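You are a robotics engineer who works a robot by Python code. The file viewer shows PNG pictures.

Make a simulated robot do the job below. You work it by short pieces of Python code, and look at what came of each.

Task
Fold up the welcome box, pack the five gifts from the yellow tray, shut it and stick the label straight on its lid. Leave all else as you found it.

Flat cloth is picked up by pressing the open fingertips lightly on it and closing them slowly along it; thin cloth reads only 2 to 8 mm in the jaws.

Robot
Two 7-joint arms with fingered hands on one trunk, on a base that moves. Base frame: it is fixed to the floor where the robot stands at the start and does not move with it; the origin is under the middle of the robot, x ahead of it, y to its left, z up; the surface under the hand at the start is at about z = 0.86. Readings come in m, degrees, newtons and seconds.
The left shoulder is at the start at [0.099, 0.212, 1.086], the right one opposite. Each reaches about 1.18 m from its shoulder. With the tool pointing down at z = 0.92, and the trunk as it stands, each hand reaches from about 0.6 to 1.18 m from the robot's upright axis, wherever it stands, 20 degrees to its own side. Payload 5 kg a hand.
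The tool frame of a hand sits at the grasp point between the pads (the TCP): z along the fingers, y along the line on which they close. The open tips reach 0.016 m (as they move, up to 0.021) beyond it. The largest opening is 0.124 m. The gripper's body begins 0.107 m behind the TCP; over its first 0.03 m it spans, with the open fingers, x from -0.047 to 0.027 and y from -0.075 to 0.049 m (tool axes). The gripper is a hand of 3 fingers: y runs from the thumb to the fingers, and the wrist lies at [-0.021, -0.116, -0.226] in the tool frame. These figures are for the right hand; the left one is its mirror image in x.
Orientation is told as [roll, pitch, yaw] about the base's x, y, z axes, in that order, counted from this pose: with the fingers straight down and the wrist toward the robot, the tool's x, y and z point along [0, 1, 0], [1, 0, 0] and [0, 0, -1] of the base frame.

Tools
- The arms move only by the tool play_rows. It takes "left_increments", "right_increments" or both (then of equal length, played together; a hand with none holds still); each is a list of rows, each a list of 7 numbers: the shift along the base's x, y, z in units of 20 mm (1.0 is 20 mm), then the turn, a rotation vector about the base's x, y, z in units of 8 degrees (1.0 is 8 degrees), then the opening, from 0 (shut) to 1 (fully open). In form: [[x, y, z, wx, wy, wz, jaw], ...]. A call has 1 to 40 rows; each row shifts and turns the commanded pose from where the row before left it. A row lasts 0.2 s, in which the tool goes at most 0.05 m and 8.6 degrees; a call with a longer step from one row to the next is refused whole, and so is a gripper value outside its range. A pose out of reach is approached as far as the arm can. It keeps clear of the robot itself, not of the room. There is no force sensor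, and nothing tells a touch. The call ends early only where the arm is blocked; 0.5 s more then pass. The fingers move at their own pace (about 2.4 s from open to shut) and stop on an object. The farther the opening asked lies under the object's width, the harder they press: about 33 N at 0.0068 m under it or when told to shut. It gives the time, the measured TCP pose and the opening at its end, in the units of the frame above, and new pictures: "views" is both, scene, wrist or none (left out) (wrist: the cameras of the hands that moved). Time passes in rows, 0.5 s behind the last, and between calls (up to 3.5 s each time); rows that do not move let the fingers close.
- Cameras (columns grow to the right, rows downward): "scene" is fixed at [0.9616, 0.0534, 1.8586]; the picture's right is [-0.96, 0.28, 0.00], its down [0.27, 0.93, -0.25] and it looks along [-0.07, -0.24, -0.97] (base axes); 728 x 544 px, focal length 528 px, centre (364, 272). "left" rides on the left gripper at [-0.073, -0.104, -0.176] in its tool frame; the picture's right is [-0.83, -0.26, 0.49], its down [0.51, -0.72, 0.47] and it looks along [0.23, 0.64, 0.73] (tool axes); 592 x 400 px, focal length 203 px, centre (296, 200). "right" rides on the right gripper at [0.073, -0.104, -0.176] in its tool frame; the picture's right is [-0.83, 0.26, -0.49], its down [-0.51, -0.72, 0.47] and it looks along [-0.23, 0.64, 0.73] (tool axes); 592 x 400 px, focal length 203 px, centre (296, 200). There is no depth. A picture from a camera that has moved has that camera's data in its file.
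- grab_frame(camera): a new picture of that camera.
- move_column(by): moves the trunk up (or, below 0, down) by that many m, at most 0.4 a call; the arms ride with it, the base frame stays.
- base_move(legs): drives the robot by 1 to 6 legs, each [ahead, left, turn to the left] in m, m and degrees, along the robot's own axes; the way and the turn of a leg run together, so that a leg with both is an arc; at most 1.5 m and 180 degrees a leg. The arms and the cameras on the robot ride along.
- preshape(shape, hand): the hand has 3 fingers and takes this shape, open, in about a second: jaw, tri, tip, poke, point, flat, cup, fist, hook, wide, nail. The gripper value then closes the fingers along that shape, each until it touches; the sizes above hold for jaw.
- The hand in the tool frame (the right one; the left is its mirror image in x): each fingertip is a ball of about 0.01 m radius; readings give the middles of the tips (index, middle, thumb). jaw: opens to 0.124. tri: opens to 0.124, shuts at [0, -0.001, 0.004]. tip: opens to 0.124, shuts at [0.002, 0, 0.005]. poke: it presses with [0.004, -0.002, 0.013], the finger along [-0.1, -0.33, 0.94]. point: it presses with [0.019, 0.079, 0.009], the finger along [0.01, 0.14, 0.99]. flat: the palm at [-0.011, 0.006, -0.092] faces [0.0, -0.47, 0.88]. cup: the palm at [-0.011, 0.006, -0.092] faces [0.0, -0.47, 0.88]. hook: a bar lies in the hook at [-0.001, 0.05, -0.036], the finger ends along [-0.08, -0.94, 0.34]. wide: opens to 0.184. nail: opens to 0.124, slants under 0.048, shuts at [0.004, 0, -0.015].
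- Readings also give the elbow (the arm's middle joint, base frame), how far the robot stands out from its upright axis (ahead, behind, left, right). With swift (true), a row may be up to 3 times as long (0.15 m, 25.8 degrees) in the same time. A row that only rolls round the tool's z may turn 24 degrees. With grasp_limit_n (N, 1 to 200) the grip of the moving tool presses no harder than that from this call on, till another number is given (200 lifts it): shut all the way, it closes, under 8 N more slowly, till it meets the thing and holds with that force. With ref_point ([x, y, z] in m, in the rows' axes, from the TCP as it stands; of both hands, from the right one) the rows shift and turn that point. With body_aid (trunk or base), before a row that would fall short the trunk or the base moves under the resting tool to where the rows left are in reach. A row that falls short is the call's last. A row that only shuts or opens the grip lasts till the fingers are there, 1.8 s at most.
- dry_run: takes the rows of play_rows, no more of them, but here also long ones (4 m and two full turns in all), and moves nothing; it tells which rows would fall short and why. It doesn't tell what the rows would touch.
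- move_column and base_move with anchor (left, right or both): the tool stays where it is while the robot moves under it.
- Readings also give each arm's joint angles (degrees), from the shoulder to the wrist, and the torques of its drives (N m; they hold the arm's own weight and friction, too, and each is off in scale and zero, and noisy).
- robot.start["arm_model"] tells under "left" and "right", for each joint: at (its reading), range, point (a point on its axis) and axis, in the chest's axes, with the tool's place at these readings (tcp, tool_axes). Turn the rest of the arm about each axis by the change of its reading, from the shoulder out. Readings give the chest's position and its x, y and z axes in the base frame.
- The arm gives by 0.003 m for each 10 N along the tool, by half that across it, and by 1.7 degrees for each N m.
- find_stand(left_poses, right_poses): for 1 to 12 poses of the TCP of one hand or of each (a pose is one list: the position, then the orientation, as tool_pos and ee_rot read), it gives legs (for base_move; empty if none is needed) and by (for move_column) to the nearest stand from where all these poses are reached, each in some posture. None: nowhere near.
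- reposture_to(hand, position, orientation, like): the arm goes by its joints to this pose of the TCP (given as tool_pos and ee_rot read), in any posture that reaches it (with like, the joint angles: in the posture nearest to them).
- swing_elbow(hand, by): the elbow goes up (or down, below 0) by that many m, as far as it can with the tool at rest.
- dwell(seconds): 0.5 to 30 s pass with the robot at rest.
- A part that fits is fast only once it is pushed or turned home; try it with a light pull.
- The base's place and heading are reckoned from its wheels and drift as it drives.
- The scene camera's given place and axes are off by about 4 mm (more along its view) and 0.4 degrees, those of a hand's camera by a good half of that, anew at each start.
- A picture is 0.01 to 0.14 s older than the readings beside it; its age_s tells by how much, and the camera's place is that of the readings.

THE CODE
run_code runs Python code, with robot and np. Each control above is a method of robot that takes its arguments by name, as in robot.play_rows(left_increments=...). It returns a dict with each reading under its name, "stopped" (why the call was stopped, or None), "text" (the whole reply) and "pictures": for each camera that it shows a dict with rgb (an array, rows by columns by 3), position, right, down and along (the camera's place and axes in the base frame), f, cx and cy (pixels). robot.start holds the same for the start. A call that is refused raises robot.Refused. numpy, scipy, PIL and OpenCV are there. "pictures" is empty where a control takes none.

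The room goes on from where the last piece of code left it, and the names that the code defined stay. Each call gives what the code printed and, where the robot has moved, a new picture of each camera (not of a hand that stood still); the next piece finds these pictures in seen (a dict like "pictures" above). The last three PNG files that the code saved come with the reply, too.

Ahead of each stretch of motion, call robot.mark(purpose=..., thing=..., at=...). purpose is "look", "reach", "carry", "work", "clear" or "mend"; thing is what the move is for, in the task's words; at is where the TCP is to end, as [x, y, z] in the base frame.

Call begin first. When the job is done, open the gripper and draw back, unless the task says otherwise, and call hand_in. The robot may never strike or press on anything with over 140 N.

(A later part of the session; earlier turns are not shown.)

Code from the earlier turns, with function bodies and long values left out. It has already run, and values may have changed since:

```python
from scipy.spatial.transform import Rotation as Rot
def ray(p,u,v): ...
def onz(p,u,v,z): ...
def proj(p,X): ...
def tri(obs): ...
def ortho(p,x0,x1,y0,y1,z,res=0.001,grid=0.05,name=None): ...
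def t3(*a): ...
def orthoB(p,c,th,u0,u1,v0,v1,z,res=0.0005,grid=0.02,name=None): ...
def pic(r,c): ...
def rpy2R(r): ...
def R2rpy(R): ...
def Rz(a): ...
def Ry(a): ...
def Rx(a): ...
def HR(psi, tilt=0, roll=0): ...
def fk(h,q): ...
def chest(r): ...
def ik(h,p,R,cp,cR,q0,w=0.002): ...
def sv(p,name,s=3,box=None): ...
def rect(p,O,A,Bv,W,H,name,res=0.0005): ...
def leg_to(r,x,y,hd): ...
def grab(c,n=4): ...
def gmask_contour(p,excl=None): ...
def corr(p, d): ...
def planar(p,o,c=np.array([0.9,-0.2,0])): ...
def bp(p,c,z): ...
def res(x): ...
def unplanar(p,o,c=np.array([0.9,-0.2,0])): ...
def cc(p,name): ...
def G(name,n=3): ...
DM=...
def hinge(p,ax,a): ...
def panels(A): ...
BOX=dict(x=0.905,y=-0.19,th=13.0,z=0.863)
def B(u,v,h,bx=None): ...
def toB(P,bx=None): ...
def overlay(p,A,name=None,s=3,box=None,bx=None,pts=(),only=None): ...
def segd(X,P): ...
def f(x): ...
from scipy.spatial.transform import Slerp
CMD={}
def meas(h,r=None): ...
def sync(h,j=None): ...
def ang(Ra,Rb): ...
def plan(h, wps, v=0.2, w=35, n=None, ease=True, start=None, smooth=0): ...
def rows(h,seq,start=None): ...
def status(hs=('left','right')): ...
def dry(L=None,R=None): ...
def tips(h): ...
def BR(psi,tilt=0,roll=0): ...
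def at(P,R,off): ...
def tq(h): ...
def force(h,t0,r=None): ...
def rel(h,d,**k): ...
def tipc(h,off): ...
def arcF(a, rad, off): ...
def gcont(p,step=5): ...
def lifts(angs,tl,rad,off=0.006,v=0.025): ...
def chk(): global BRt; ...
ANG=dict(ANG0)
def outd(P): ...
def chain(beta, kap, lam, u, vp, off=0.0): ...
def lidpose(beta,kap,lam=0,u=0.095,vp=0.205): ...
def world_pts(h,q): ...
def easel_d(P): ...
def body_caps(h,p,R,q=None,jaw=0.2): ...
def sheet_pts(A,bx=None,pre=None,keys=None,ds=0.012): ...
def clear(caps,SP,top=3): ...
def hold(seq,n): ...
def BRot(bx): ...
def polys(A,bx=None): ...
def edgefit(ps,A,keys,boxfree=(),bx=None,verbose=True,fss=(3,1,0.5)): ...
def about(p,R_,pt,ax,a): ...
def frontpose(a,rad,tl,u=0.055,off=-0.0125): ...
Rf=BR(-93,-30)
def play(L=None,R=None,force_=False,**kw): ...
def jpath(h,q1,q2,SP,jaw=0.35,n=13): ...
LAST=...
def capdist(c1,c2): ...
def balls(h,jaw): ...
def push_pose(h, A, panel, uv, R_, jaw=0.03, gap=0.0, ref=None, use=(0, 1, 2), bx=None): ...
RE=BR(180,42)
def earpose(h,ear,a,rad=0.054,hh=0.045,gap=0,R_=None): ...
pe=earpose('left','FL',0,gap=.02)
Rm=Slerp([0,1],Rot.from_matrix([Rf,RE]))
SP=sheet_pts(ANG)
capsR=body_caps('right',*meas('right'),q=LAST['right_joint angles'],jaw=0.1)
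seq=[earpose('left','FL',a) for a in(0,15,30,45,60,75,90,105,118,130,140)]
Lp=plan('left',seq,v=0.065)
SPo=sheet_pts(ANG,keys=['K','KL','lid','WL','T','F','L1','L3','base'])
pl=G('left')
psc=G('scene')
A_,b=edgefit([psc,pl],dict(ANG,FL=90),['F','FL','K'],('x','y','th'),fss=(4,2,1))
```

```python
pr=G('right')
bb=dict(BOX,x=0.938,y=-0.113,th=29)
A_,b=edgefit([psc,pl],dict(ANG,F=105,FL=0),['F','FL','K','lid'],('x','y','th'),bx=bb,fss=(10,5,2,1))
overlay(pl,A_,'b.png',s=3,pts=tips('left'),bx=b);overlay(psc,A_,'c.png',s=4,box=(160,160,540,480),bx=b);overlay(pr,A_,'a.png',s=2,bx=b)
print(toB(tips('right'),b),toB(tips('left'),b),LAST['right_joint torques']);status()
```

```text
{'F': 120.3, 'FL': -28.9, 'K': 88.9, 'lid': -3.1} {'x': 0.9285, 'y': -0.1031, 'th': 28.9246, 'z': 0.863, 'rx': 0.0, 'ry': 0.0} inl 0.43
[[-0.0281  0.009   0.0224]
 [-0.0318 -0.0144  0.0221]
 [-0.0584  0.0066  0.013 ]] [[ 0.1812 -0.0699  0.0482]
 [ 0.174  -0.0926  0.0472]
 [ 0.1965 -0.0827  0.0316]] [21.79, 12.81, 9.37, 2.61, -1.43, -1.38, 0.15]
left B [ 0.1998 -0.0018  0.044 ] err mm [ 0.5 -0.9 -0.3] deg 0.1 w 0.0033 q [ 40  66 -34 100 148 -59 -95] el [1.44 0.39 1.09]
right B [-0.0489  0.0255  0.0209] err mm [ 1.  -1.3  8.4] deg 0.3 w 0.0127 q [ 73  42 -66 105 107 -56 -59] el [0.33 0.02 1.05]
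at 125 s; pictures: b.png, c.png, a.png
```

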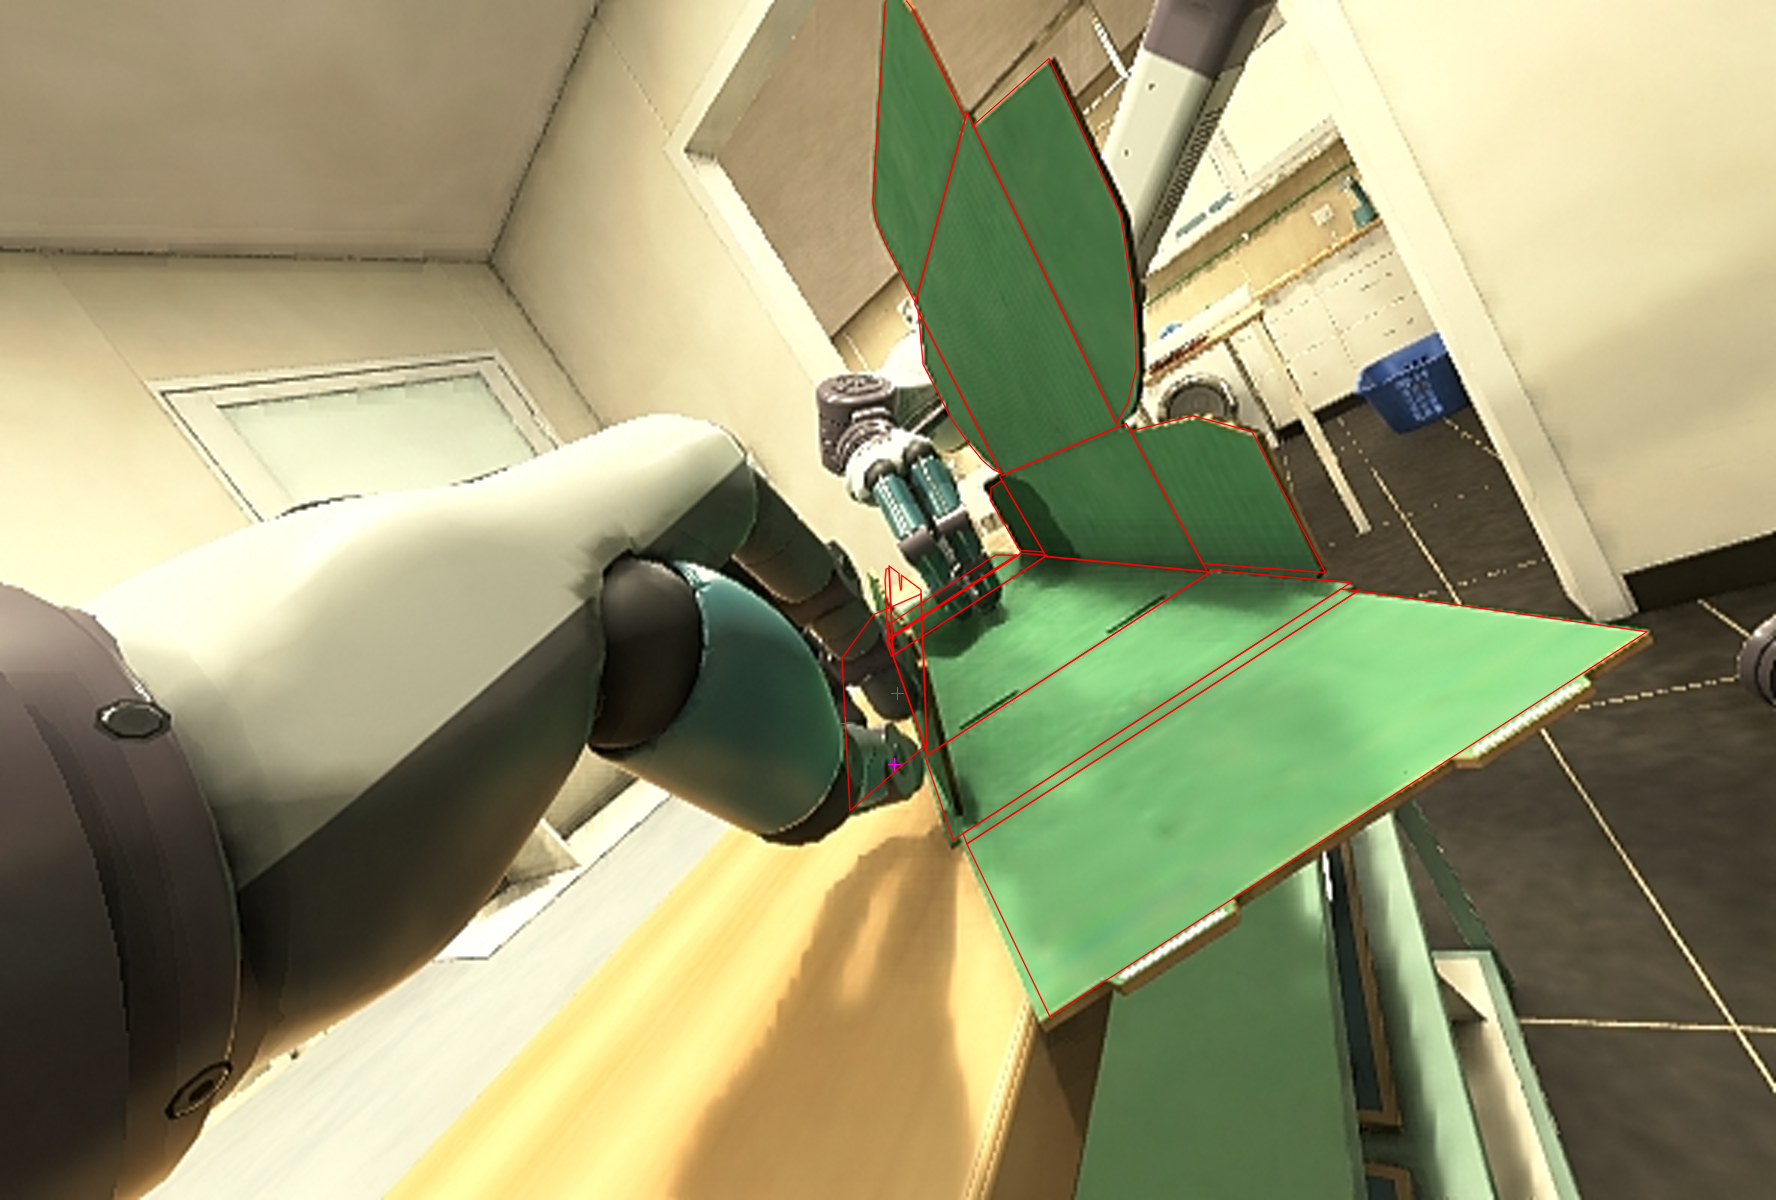

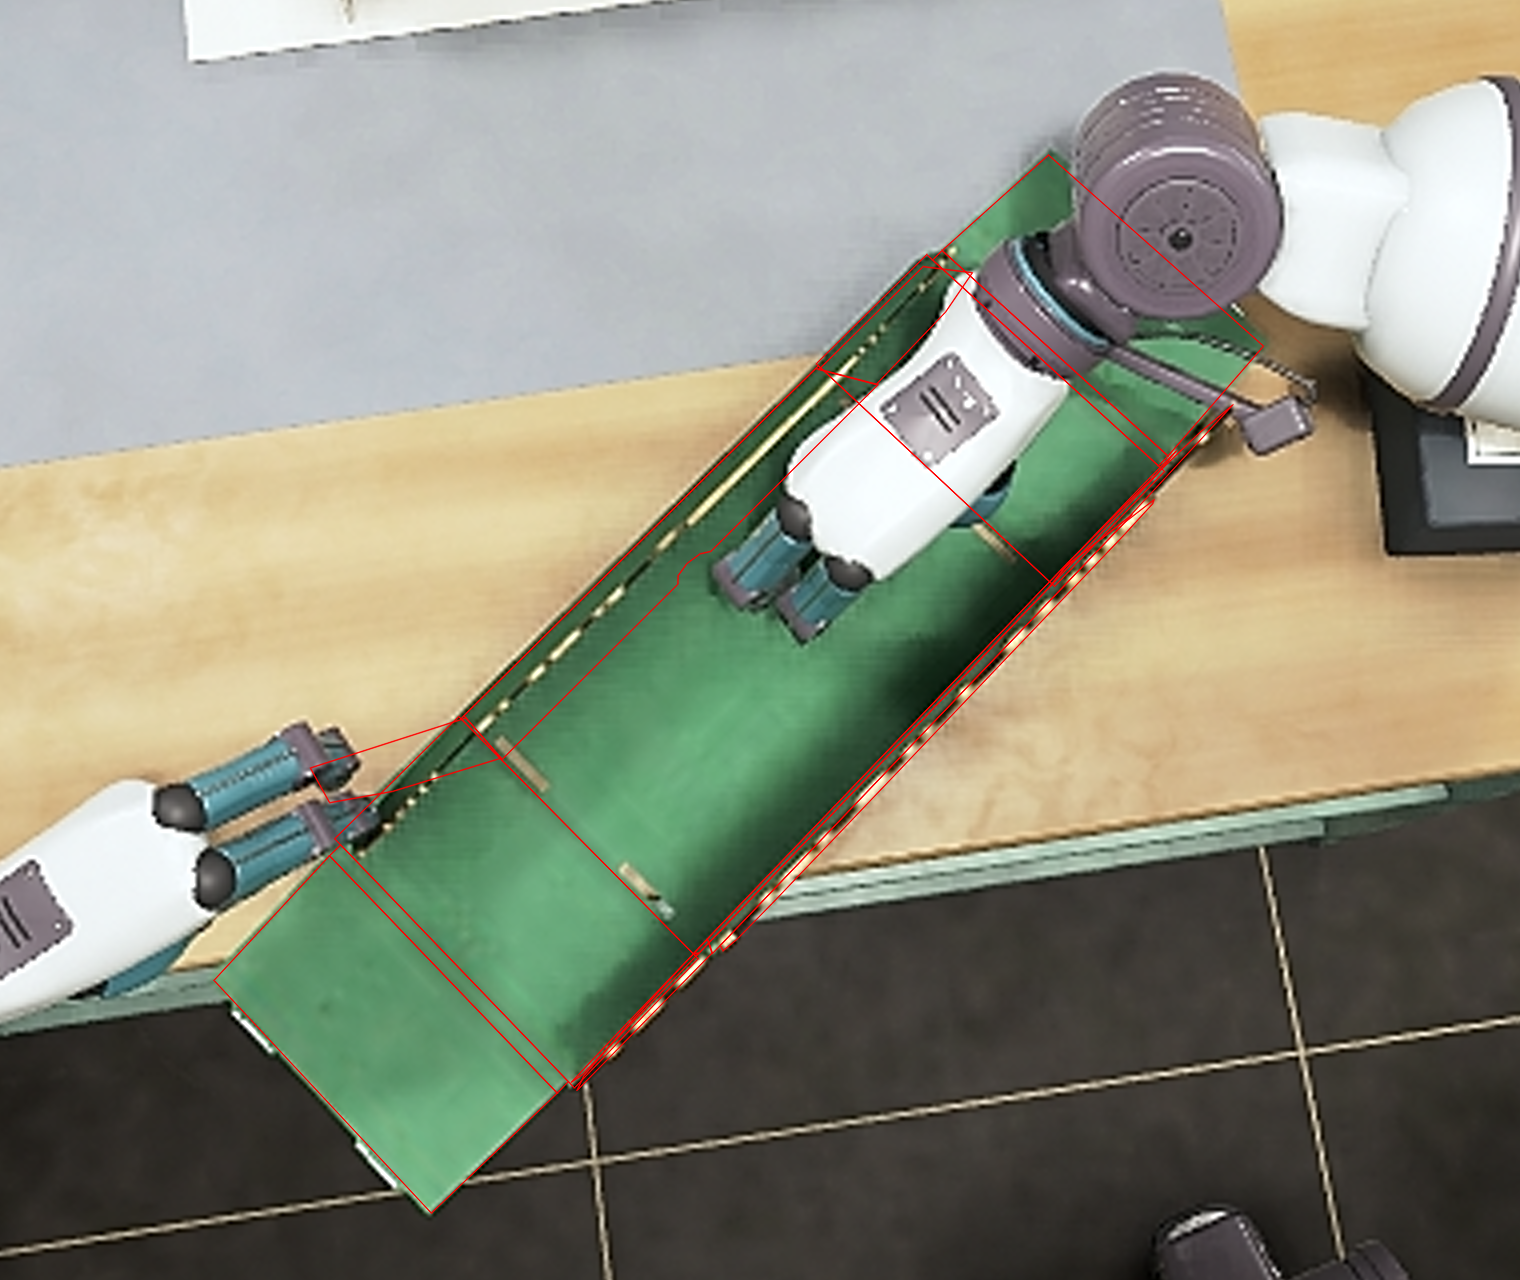

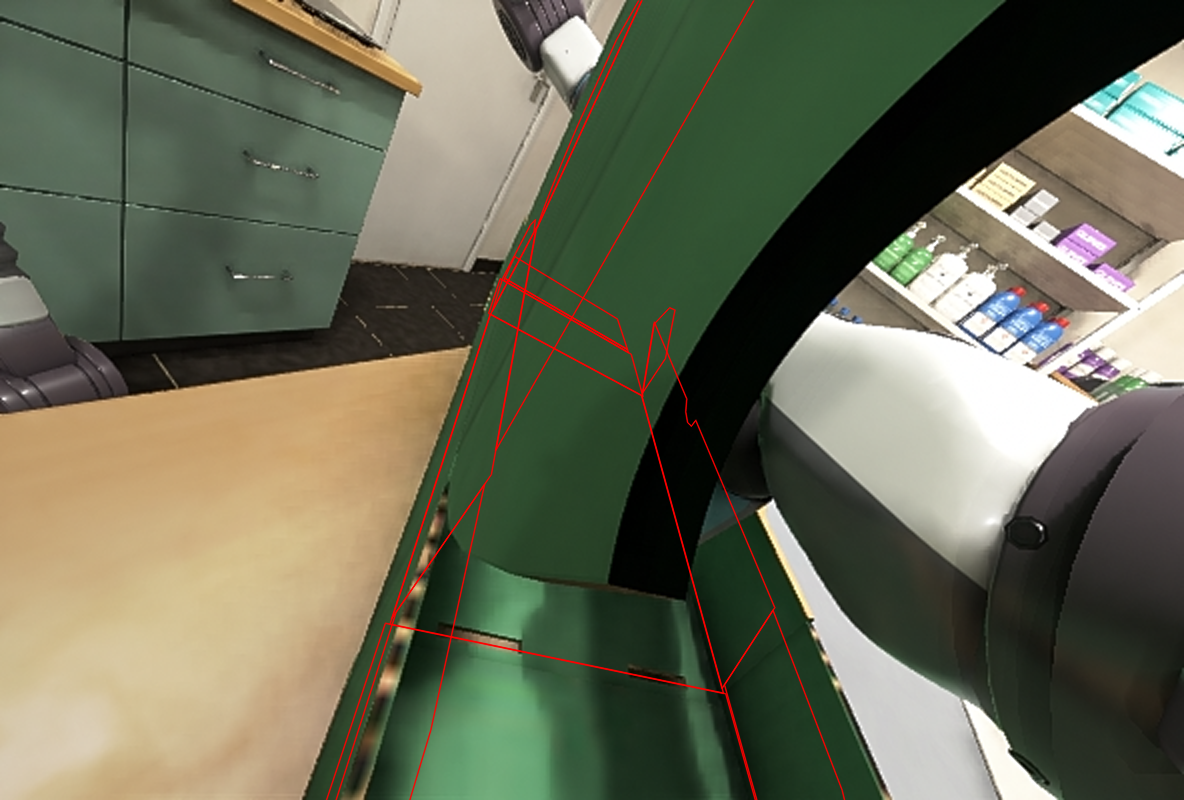

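```python
BOX.update(x=b['x'],y=b['y'],th=b['th']);ANG.update(F=95,K=86,lid=0,FL=0)
cp,cR=chest(LAST)
def twist(ear,a,lean=0,rad=0.05,hh=0.058,flip=False,bx=None,A=None,jaw=0.0):
    bx=bx or BOX;A=dict(A or ANG,**{ear:a});s=1 if ear[1]=='L' else -1;sv_=-1 if ear[0]=='F' else 1
    T=panels(A)[ear][0];Q=Rz(bx['th'])@T[:3,:3]
    P=B(*(T@np.array([s*(DM['ea']+rad),sv_*(DM['b']+hh),-0.0015,1]))[:3],bx=bx)
    z=Q@np.array([-s*np.sin(np.radians(lean)),-sv_*np.cos(np.radians(lean)),0]);y=Q@np.array([0,0,-1. if flip else 1.])
    R_=np.array([np.cross(y,z),y,z]).T
    return P-R_@np.array([0,0,0.004]),R_,jaw
TB=dict(BOX,x=0.94,y=-0.145,th=12)
for h,ear,lean,flip,q in[('left','FL',10,False,[90,50,-70,90,130,-90,-110]),('left','KL',20,False,[60,50,-40,120,50,-70,70]),('right','FR',10,False,[90,50,-70,90,130,-90,-110]),('right','KR',20,False,[60,50,-40,120,50,-70,70])]:
    print(h,ear)
    for a in(0,30,60,90,115,138):
        p,R_,_=twist(ear,a,lean,flip=flip,bx=TB,A=dict(ANG,F=90,K=87));q,e,er,el=ik(h,p,R_,cp,cR,q,w=0.001);c=body_caps(h,p,R_,q,0.0)
        print('  ',a,q.round(0),round(e,3),round(er,1),el.round(2),clear(c,sheet_pts(dict(ANG,F=90,K=87),bx=TB,keys=['K','lid','T','WL','WR','F']),1),round(min(easel_d((a_+b_)/2)-r_ for a_,b_,r_ in c.values()),3))
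```

```text
left FL
   0 [ 106.   43.  -96.   81.  118. -101. -141.] 0.0 0.0 [1.36 0.09 1.24] [(0.041, 'mid1', 'F')] 0.178
   30 [  96.   51.  -81.   91.  117.  -89. -112.] 0.0 0.0 [1.4  0.16 1.19] [(0.041, 'mid1', 'F')] 0.245
   60 [ 82.  57. -65. 102. 108. -74. -82.] 0.0 0.0 [1.42 0.22 1.15] [(0.041, 'mid1', 'F')] 0.314
   90 [ 75.  60. -60. 113.  90. -60. -46.] 0.0 0.0 [1.43 0.26 1.13] [(0.03, 'cam', 'WL')] 0.351
   115 [ 76.  59. -63. 120.  66. -56.  -7.] 0.0 0.0 [1.43 0.25 1.13] [(-0.003, 'cam', 'WL')] 0.337
   138 [ 81.  56. -70. 123.  46. -64.  27.] 0.0 0.0 [1.42 0.22 1.14] [(-0.024, 'wrist', 'T')] 0.317
left KL
   0 [ 33.  76. -31. 141.  33. -55.  77.] 0.0 0.0 [1.47 0.43 1.15] [(-0.004, 'hand', 'WL')] 0.466
   30 [ 51.  76. -45. 129.  71. -43.  28.] 0.0 0.0 [1.47 0.4  1.17] [(0.011, 'thumb1', 'WL')] 0.431
   60 [ 62.  65. -48. 116.  96. -59. -15.] 0.0 0.0 [1.45 0.32 1.12] [(0.03, 'thumb1', 'WL')] 0.394
   90 [ 80.  57. -66. 106. 109. -74. -41.] 0.0 0.0 [1.42 0.22 1.14] [(0.042, 'idx1', 'lid')] 0.325
   115 [ 93.  49. -80. 100. 115. -83. -59.] 0.0 0.0 [1.39 0.15 1.17] [(0.025, 'idx1', 'lid')] 0.265
   138 [102.  42. -92.  99. 118. -90. -73.] 0.0 0.0 [1.35 0.09 1.21] [(0.003, 'idx1', 'lid')] 0.236
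right FR
   0 [ 107.   28.  -96.   75.  119. -101. -139.] 0.0 0.0 [ 0.46 -0.1   1.23] [(0.041, 'mid1', 'F')] 0.046
   30 [  98.   37.  -83.   86.  116.  -89. -110.] 0.0 0.0 [ 0.39 -0.07  1.18] [(0.041, 'mid1', 'F')] 0.075
   60 [ 88.  43. -71.  99. 105. -74. -78.] 0.0 0.0 [ 0.34 -0.03  1.13] [(0.041, 'mid1', 'F')] 0.134
   90 [ 83.  46. -68. 110.  85. -61. -41.] 0.0 0.0 [ 0.32 -0.    1.11] [(0.03, 'cam', 'WR')] 0.204
   115 [ 83.  45. -70. 116.  62. -60.  -4.] 0.0 0.0 [ 0.32 -0.01  1.11] [(-0.003, 'cam', 'WR')] 0.257
   138 [ 87.  41. -77. 118.  45. -67.  30.] 0.0 0.0 [ 0.35 -0.03  1.12] [(-0.024, 'wrist', 'T')] 0.269
right KR
   0 [ 61.  62. -59. 139.  31. -64.  78.] 0.0 0.0 [0.21 0.13 1.09] [(-0.004, 'hand', 'WR')] 0.341
   30 [ 67.  60. -59. 127.  63. -51.  33.] 0.0 0.0 [0.22 0.1  1.11] [(0.011, 'thumb1', 'WR')] 0.298
   60 [ 75.  52. -62. 114.  91. -60.  -8.] 0.0 0.0 [0.27 0.05 1.1 ] [(0.03, 'thumb1', 'WR')] 0.227
   90 [ 86.  43. -72. 102. 106. -74. -37.] 0.0 0.0 [ 0.34 -0.02  1.12] [(0.042, 'idx1', 'lid')] 0.158
   115 [ 95.  35. -83.  95. 114. -83. -56.] 0.0 0.0 [ 0.4  -0.07  1.16] [(0.025, 'idx1', 'lid')] 0.15
   138 [103.  27. -93.  92. 118. -90. -72.] 0.0 0.0 [ 0.46 -0.1   1.2 ] [(0.004, 'idx1', 'lid')] 0.175
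at 125 s; pictures: none, as the robot has not moved
```

```python
q=np.array([100,45,-90,85,115,-100,-125.])
for a in(0,60,100,120,135):
    bx_=BOX if a==0 else TB
    p,R_,_=twist('FL',a,-8,0.055,0.055,bx=bx_,A=dict(ANG,F=90,K=87));q,e,er,el=ik('left',p,R_,cp,cR,q,w=0.001);c=body_caps('left',p,R_,q,0.0)
    print(a,q.round(0),round(e,3),clear(c,sheet_pts(dict(ANG,F=90,K=87),bx=bx_,keys=['K','lid','T','WL','WR','F']),2))
pg,Rg,_=twist('FL',0,-8,0.055,0.055,A=dict(ANG,F=96))
robot.mark(purpose="reach",thing="welcome box front left ear",at=list(pg))
Rm=Slerp([0,1],Rot.from_matrix([CMD['left'][1],Rg]))
Lp=plan('left',[(CMD['left'][0]+Rz(BOX['th'])@[0.005,-0.035,0.02],Rm(0.05).as_matrix(),0.05),(pg+Rz(BOX['th'])@[0.02,-0.035,0.06],Rm(0.5).as_matrix(),0.2),(pg+[0,0,0.055],Rg,0.35)],v=0.1,w=36,smooth=1)
play(Lp)
pl=G('left');psc=G('scene');A_,b=edgefit([psc,pl],dict(ANG,F=98),['F','FL','K'],('x','y','th'),fss=(4,2,1))
overlay(pl,A_,'b.png',s=3,pts=tips('left'),bx=b);overlay(psc,A_,'c.png',s=4,box=(160,160,540,480),bx=b);
```

```text
0 [ 108.   49. -100.   98.  117.  -97. -109.] 0.0 [(0.033, 'mid1', 'F'), (0.041, 'thumb1', 'F')]
60 [ 93.  51. -79.  93. 115. -85. -76.] 0.0 [(0.033, 'mid1', 'F'), (0.041, 'thumb1', 'F')]
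100 [ 78.  56. -62. 106.  98. -66. -34.] 0.0 [(0.019, 'mid1', 'F'), (0.041, 'thumb1', 'F')]
120 [ 76.  57. -61. 112.  84. -58.  -8.] 0.0 [(0.008, 'mid1', 'F'), (0.02, 'cam', 'WL')]
135 [ 76.  58. -63. 116.  70. -56.  15.] 0.0 [(-0.002, 'cam', 'T'), (0.002, 'mid1', 'F')]
left B [ 0.1745 -0.0748  0.1149] err mm [ 0.9 -0.6  1.1] deg 0.2 w 0.0421 q [  95   50  -75  104  108 -108  -99] el [1.39 0.16 1.19]
Traceback (most recent call last):
  File "code50", line 12, in <module>
    pl=G('left');psc=G('scene');A_,b=edgefit([psc,pl],dict(ANG,F=98),['F','FL','K'],('x','y','th'),fss=(4,2,1))
                                     ~~~~~~~^^^^^^^^^^^^^^^^^^^^^^^^^^^^^^^^^^^^^^^^^^^^^^^^^^^^^^^^^^^^^^^^^^^
  File "code30", line 10, in edgefit
    bx0=dict(bx or BOX);bx0.setdefault('rx',0);bx0.setdefault('ry',0);cs=[gcont(p)[0] for p in ps]
                                                                          ~~~~~^^^
  File "code17", line 9, in gcont
    c=np.vstack([k[:,0,:] for k in c if cv2.contourArea(k)>2500]).astype(float)[::step];c=(c+.5)/3
      ~~~~~~~~~^^^^^^^^^^^^^^^^^^^^^^^^^^^^^^^^^^^^^^^^^^^^^^^^^^
ValueError: need at least one array to concatenate
at 129 s; pictures: scene, left
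```

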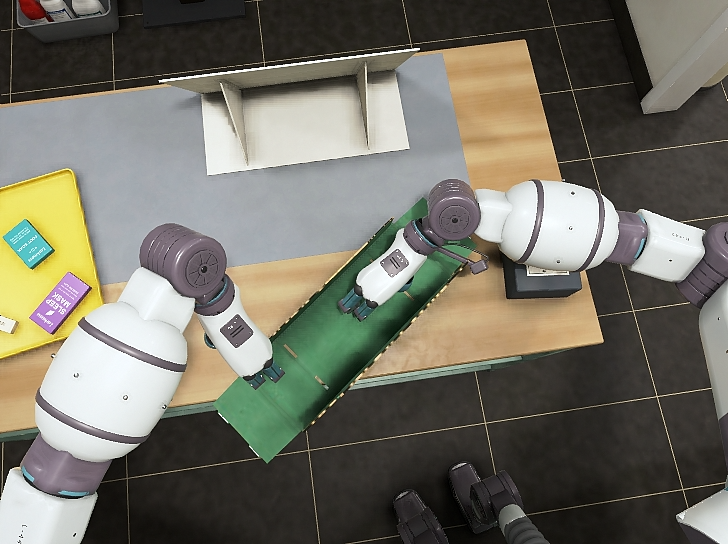

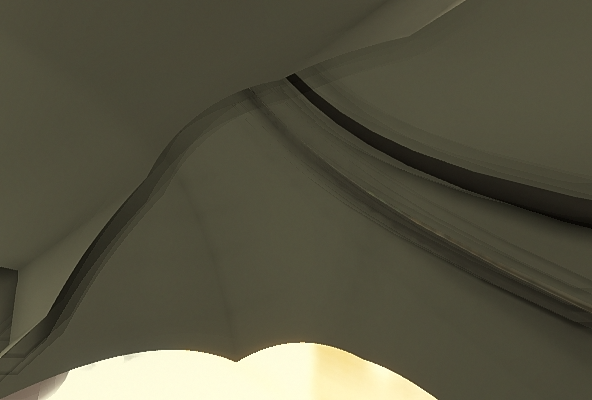

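```python
for f_ in(96,104):
    overlay(psc,dict(ANG,F=f_,K=88),f'w{f_}.png',s=6,box=(220,200,440,440),only=['F','FL','FR','base','L1'])
print(LAST['left_joint torques'])
```

```text
[30.9, 3.45, 22.28, 1.05, 1.16, -0.11, 0.51]
at 129 s; pictures: w96.png, w104.png
```

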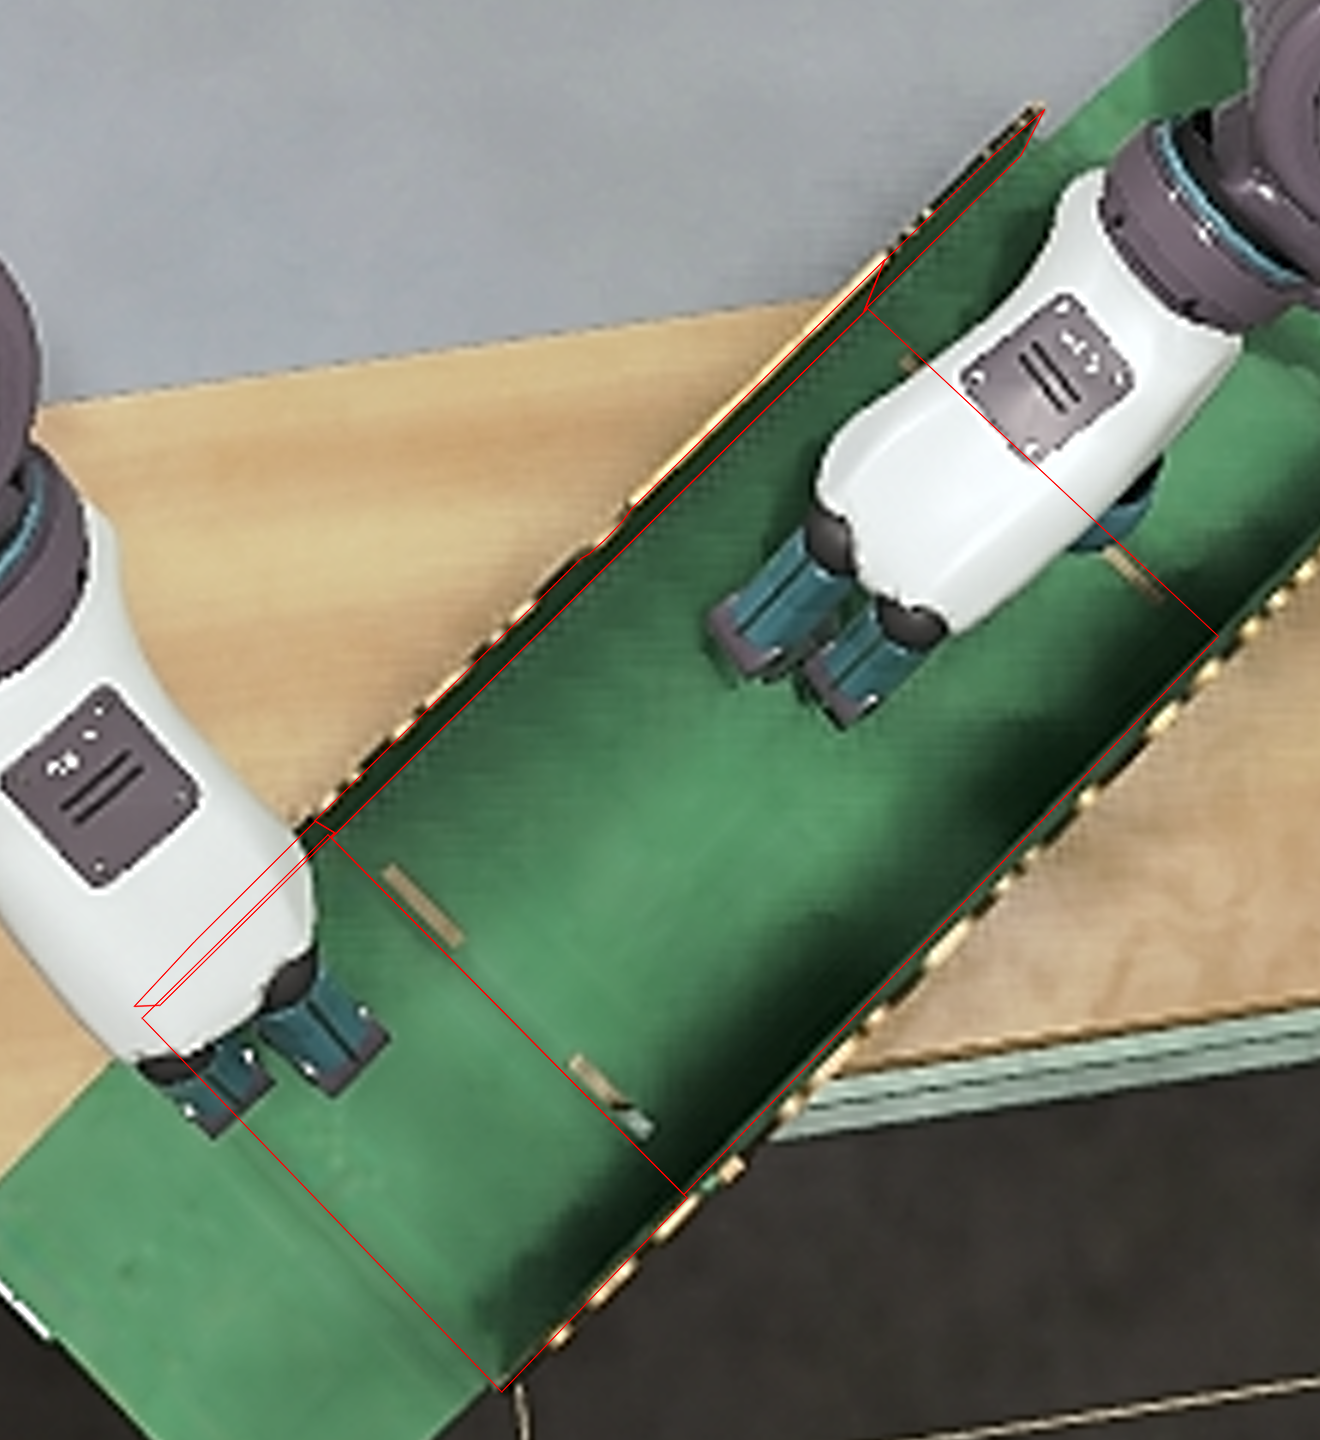

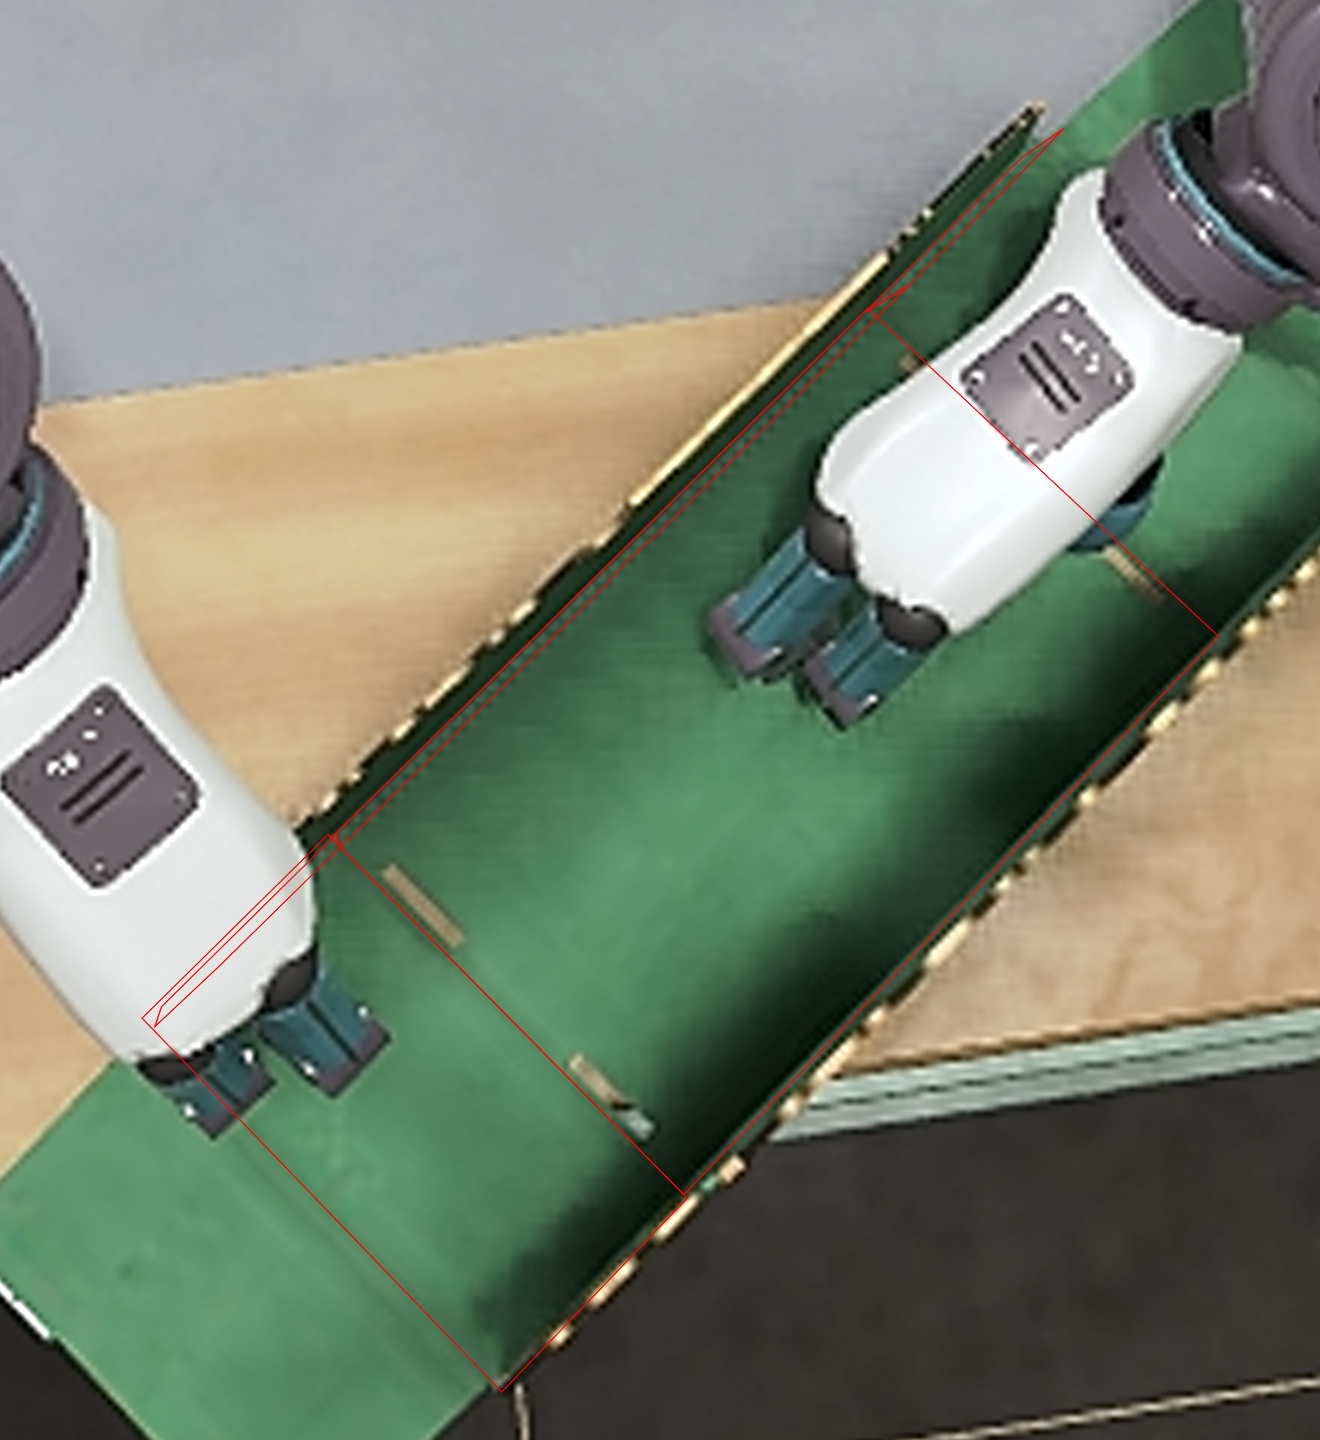

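```python
def tiltx(pose,t,jaw=None):
    p,R_,j=pose;c=p+R_@np.array([0,0,.004]);R2_=R_@Rx(-t)   # t>0: fingers point more along +y, wrist goes out
    return c-R2_@np.array([0,0,.004]),R2_,j if jaw is None else jaw
print(R2rpy(tiltx((np.zeros(3),HR(0,0),0),10)[1]),R2rpy(HR(0,10)))
def tw(ear,a,F,lean,rad,hh,t=0,jaw=0.0): return tiltx(twist(ear,a,lean,rad,hh,A=dict(ANG,**{ear[0]:F})),t,jaw)
robot.mark(purpose="work",thing="welcome box front left ear",at=list(tw('FL',135,89,0,.055,.055)[0]))
play(plan('left',[tw('FL',2,94,0,.055,.055,jaw=0.22),tw('FL',2,94,0,.055,.055,jaw=0.0)],v=0.07)+[list(tw('FL',2,94,0,.055,.055))],grasp_limit_n=28)
print(LAST['left_fingertips'])
play(plan('left',[tw('FL',a,f_,0,.055,.055) for a,f_ in((12,92),(25,90),(40,89),(55,89),(70,89))],v=0.07,w=32))
print(LAST['left_fingertips'])
pl=G('left');psc=G('scene');A_,b=edgefit([psc],dict(ANG,F=89,FL=65),['F','K'],('x','y','th'),fss=(4,2,1))
overlay(pl,A_,'b.png',s=3,pts=tips('left'),bx=b);overlay(psc,A_,'c.png',s=4,box=(160,160,540,480),bx=b);
```

```text
[  0. -10.   0.] [  0. -10.   0.]
left B [ 0.1735 -0.0749  0.0593] err mm [-0.4 -1.4  0.5] deg 0.3 w 0.0063 q [  91   53  -76  103  108  -99 -107] el [1.41 0.18 1.17]
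[[-0.009, 0.0095, 0.0046], [0.0153, 0.0103, 0.0036], [-0.001, -0.0075, 0.001]]
left B [ 0.1393 -0.028   0.0606] err mm [-0.5  0.2  0.7] deg 0.2 w 0.0059 q [ 85  66 -75 118 103 -59 -47] el [1.45 0.28 1.19]
[[-0.0068, 0.0091, 0.0041], [0.0148, 0.0099, 0.0035], [-0.001, -0.0075, 0.001]]
{'F': 90.6, 'K': 86.6} {'x': 0.9297, 'y': -0.1034, 'th': 28.6394, 'z': 0.863, 'rx': 0.0, 'ry': 0.0} inl 0.38
at 135 s; pictures: scene, left, b.png, c.png
```

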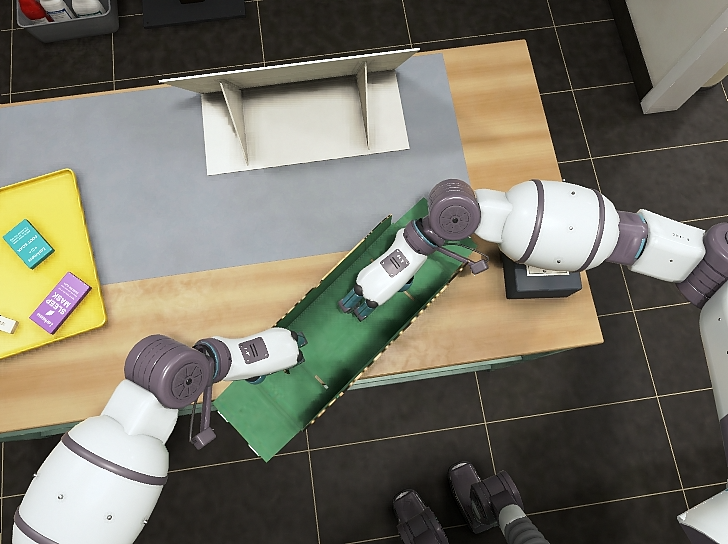

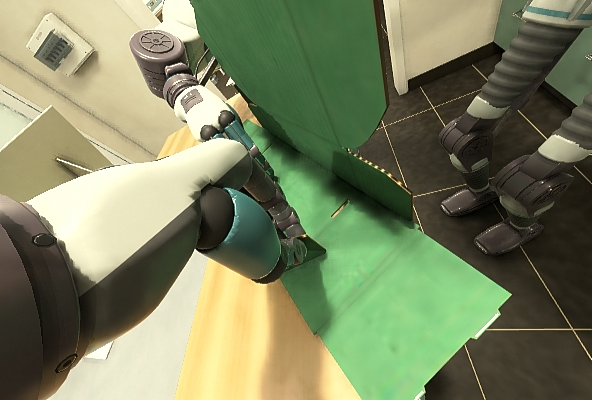

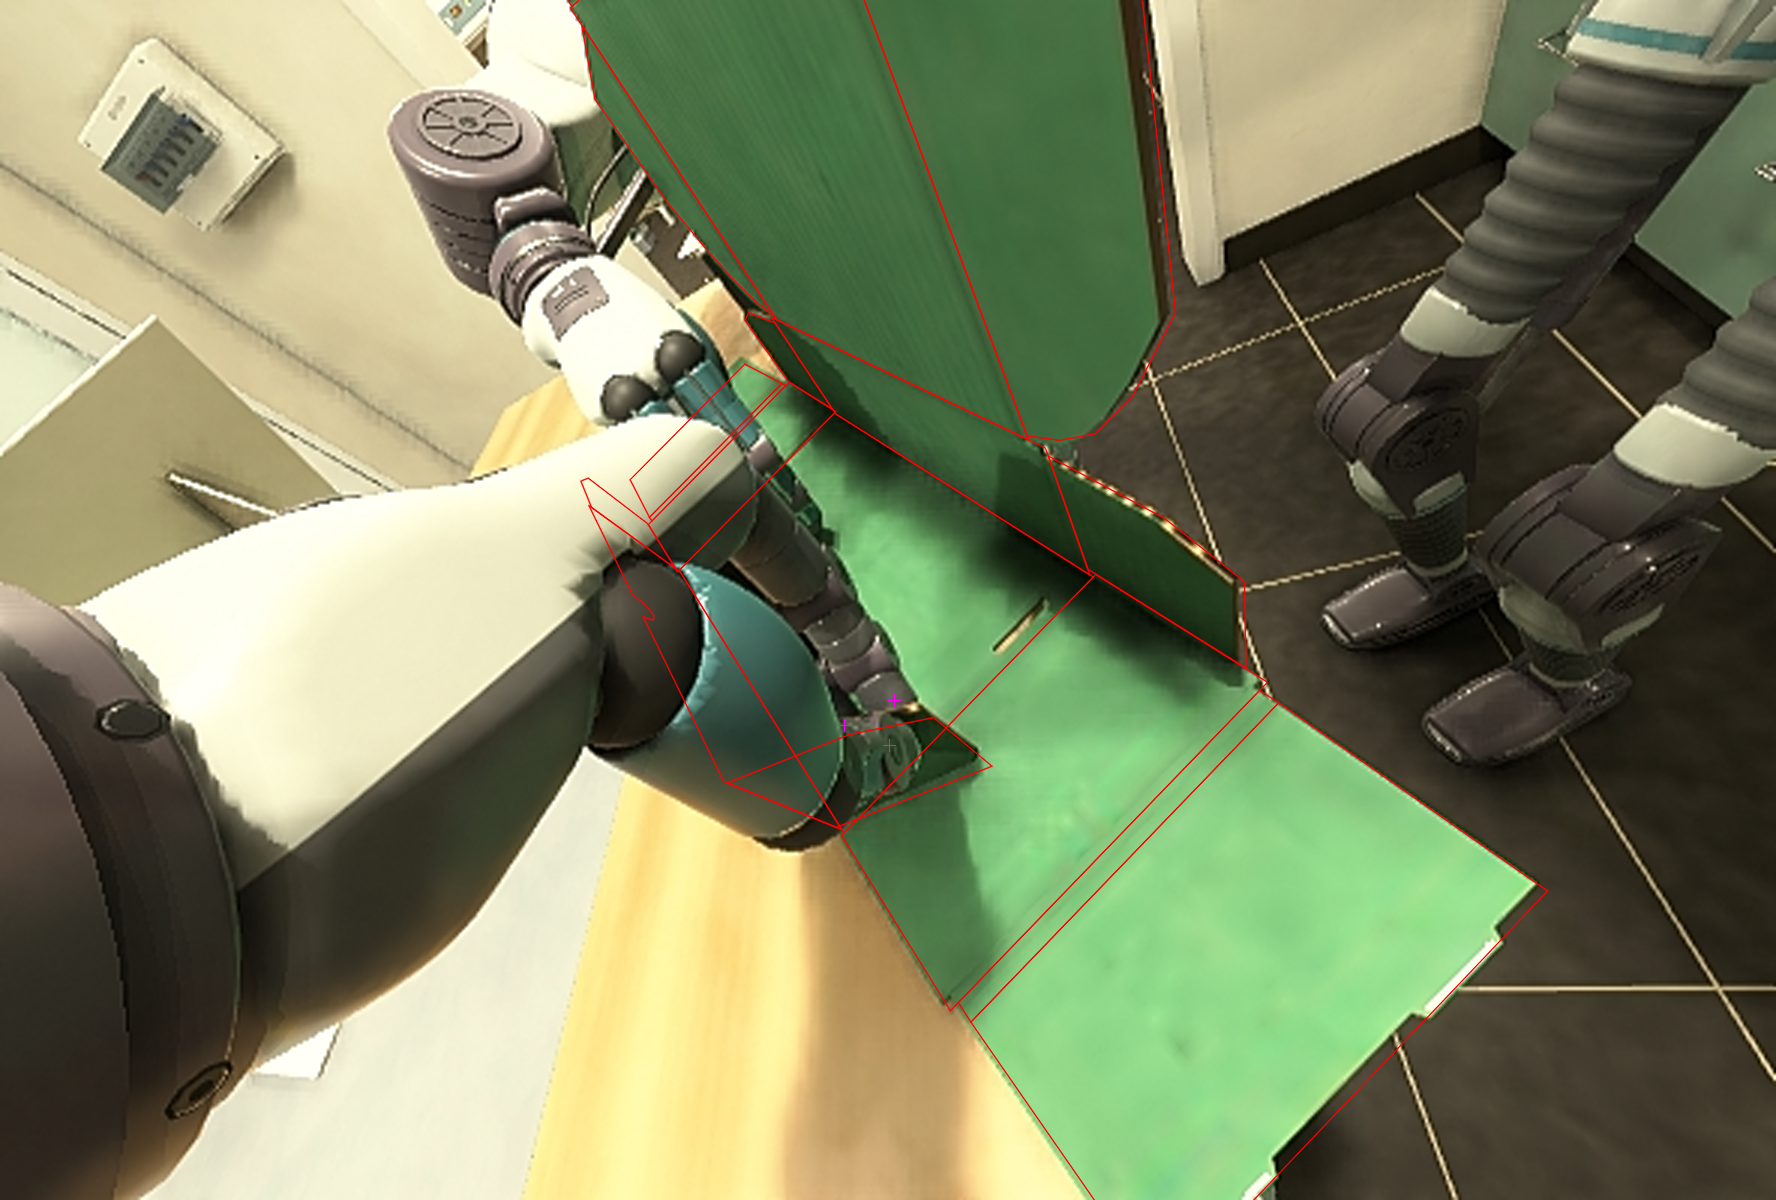

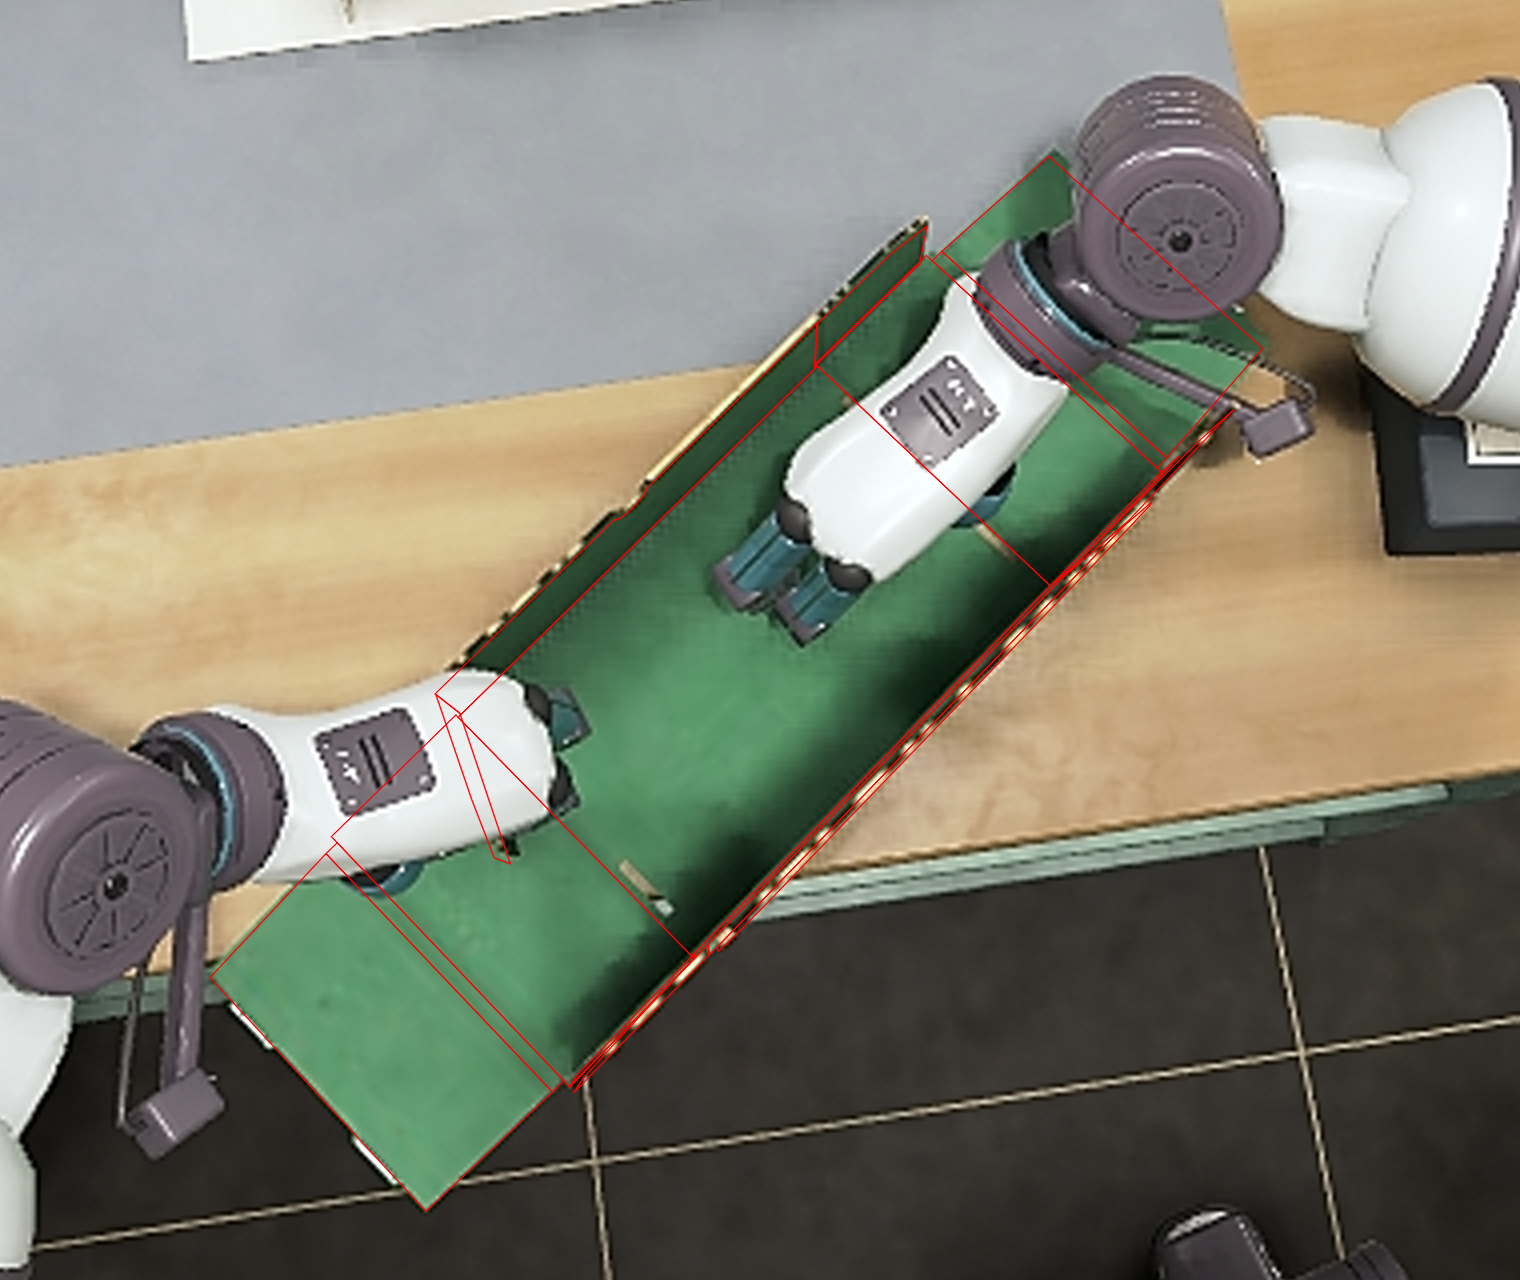

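```python
import inspect
print(ANG, BOX, DM)
status()
```

```text
{'F': 95, 'K': 86, 'FL': 0, 'FR': 0, 'KL': 0, 'KR': 0, 'L1': 0, 'L2': 0, 'L3': 0, 'R1': 0, 'R2': 0, 'R3': 0, 'lid': 0, 'WL': 0, 'WR': 0, 'T': 0} {'x': 0.9285237874964808, 'y': -0.1031132211869906, 'th': 28.924560856675175, 'z': 0.863} {'a': 0.1215, 'b': 0.0785, 'hf': 0.0775, 'hb': 0.0795, 'ea': 0.1195, 'el': 0.0745, 'ho': 0.0795, 'st': 0.007, 'hi': 0.075, 'll': 0.153, 'lw': 0.111, 'wl': 0.069, 'tl': 0.072, 'tw': 0.107}
left B [ 0.1393 -0.028   0.0606] err mm [-0.5  0.2  0.7] deg 0.2 w 0.0059 q [ 85  66 -75 118 103 -59 -47] el [1.45 0.28 1.19]
right B [-0.044   0.0038  0.0226] err mm [ 2.5 -0.  10.1] deg 0.3 w 0.015 q [ 73  42 -66 105 107 -55 -59] el [0.33 0.02 1.05]
at 135 s; pictures: none, as the robot has not moved
```

```python
ps={c:G(c) for c in ['scene','left','right']}
A=dict(ANG,FL=70,F=90)
overlay(ps['scene'],A,'a.png',3,(200,60,560,330));overlay(ps['left'],A,'b.png',2);overlay(ps['right'],A,'c.png',2)
```

```text
at 135 s; pictures: a.png, b.png, c.png
```

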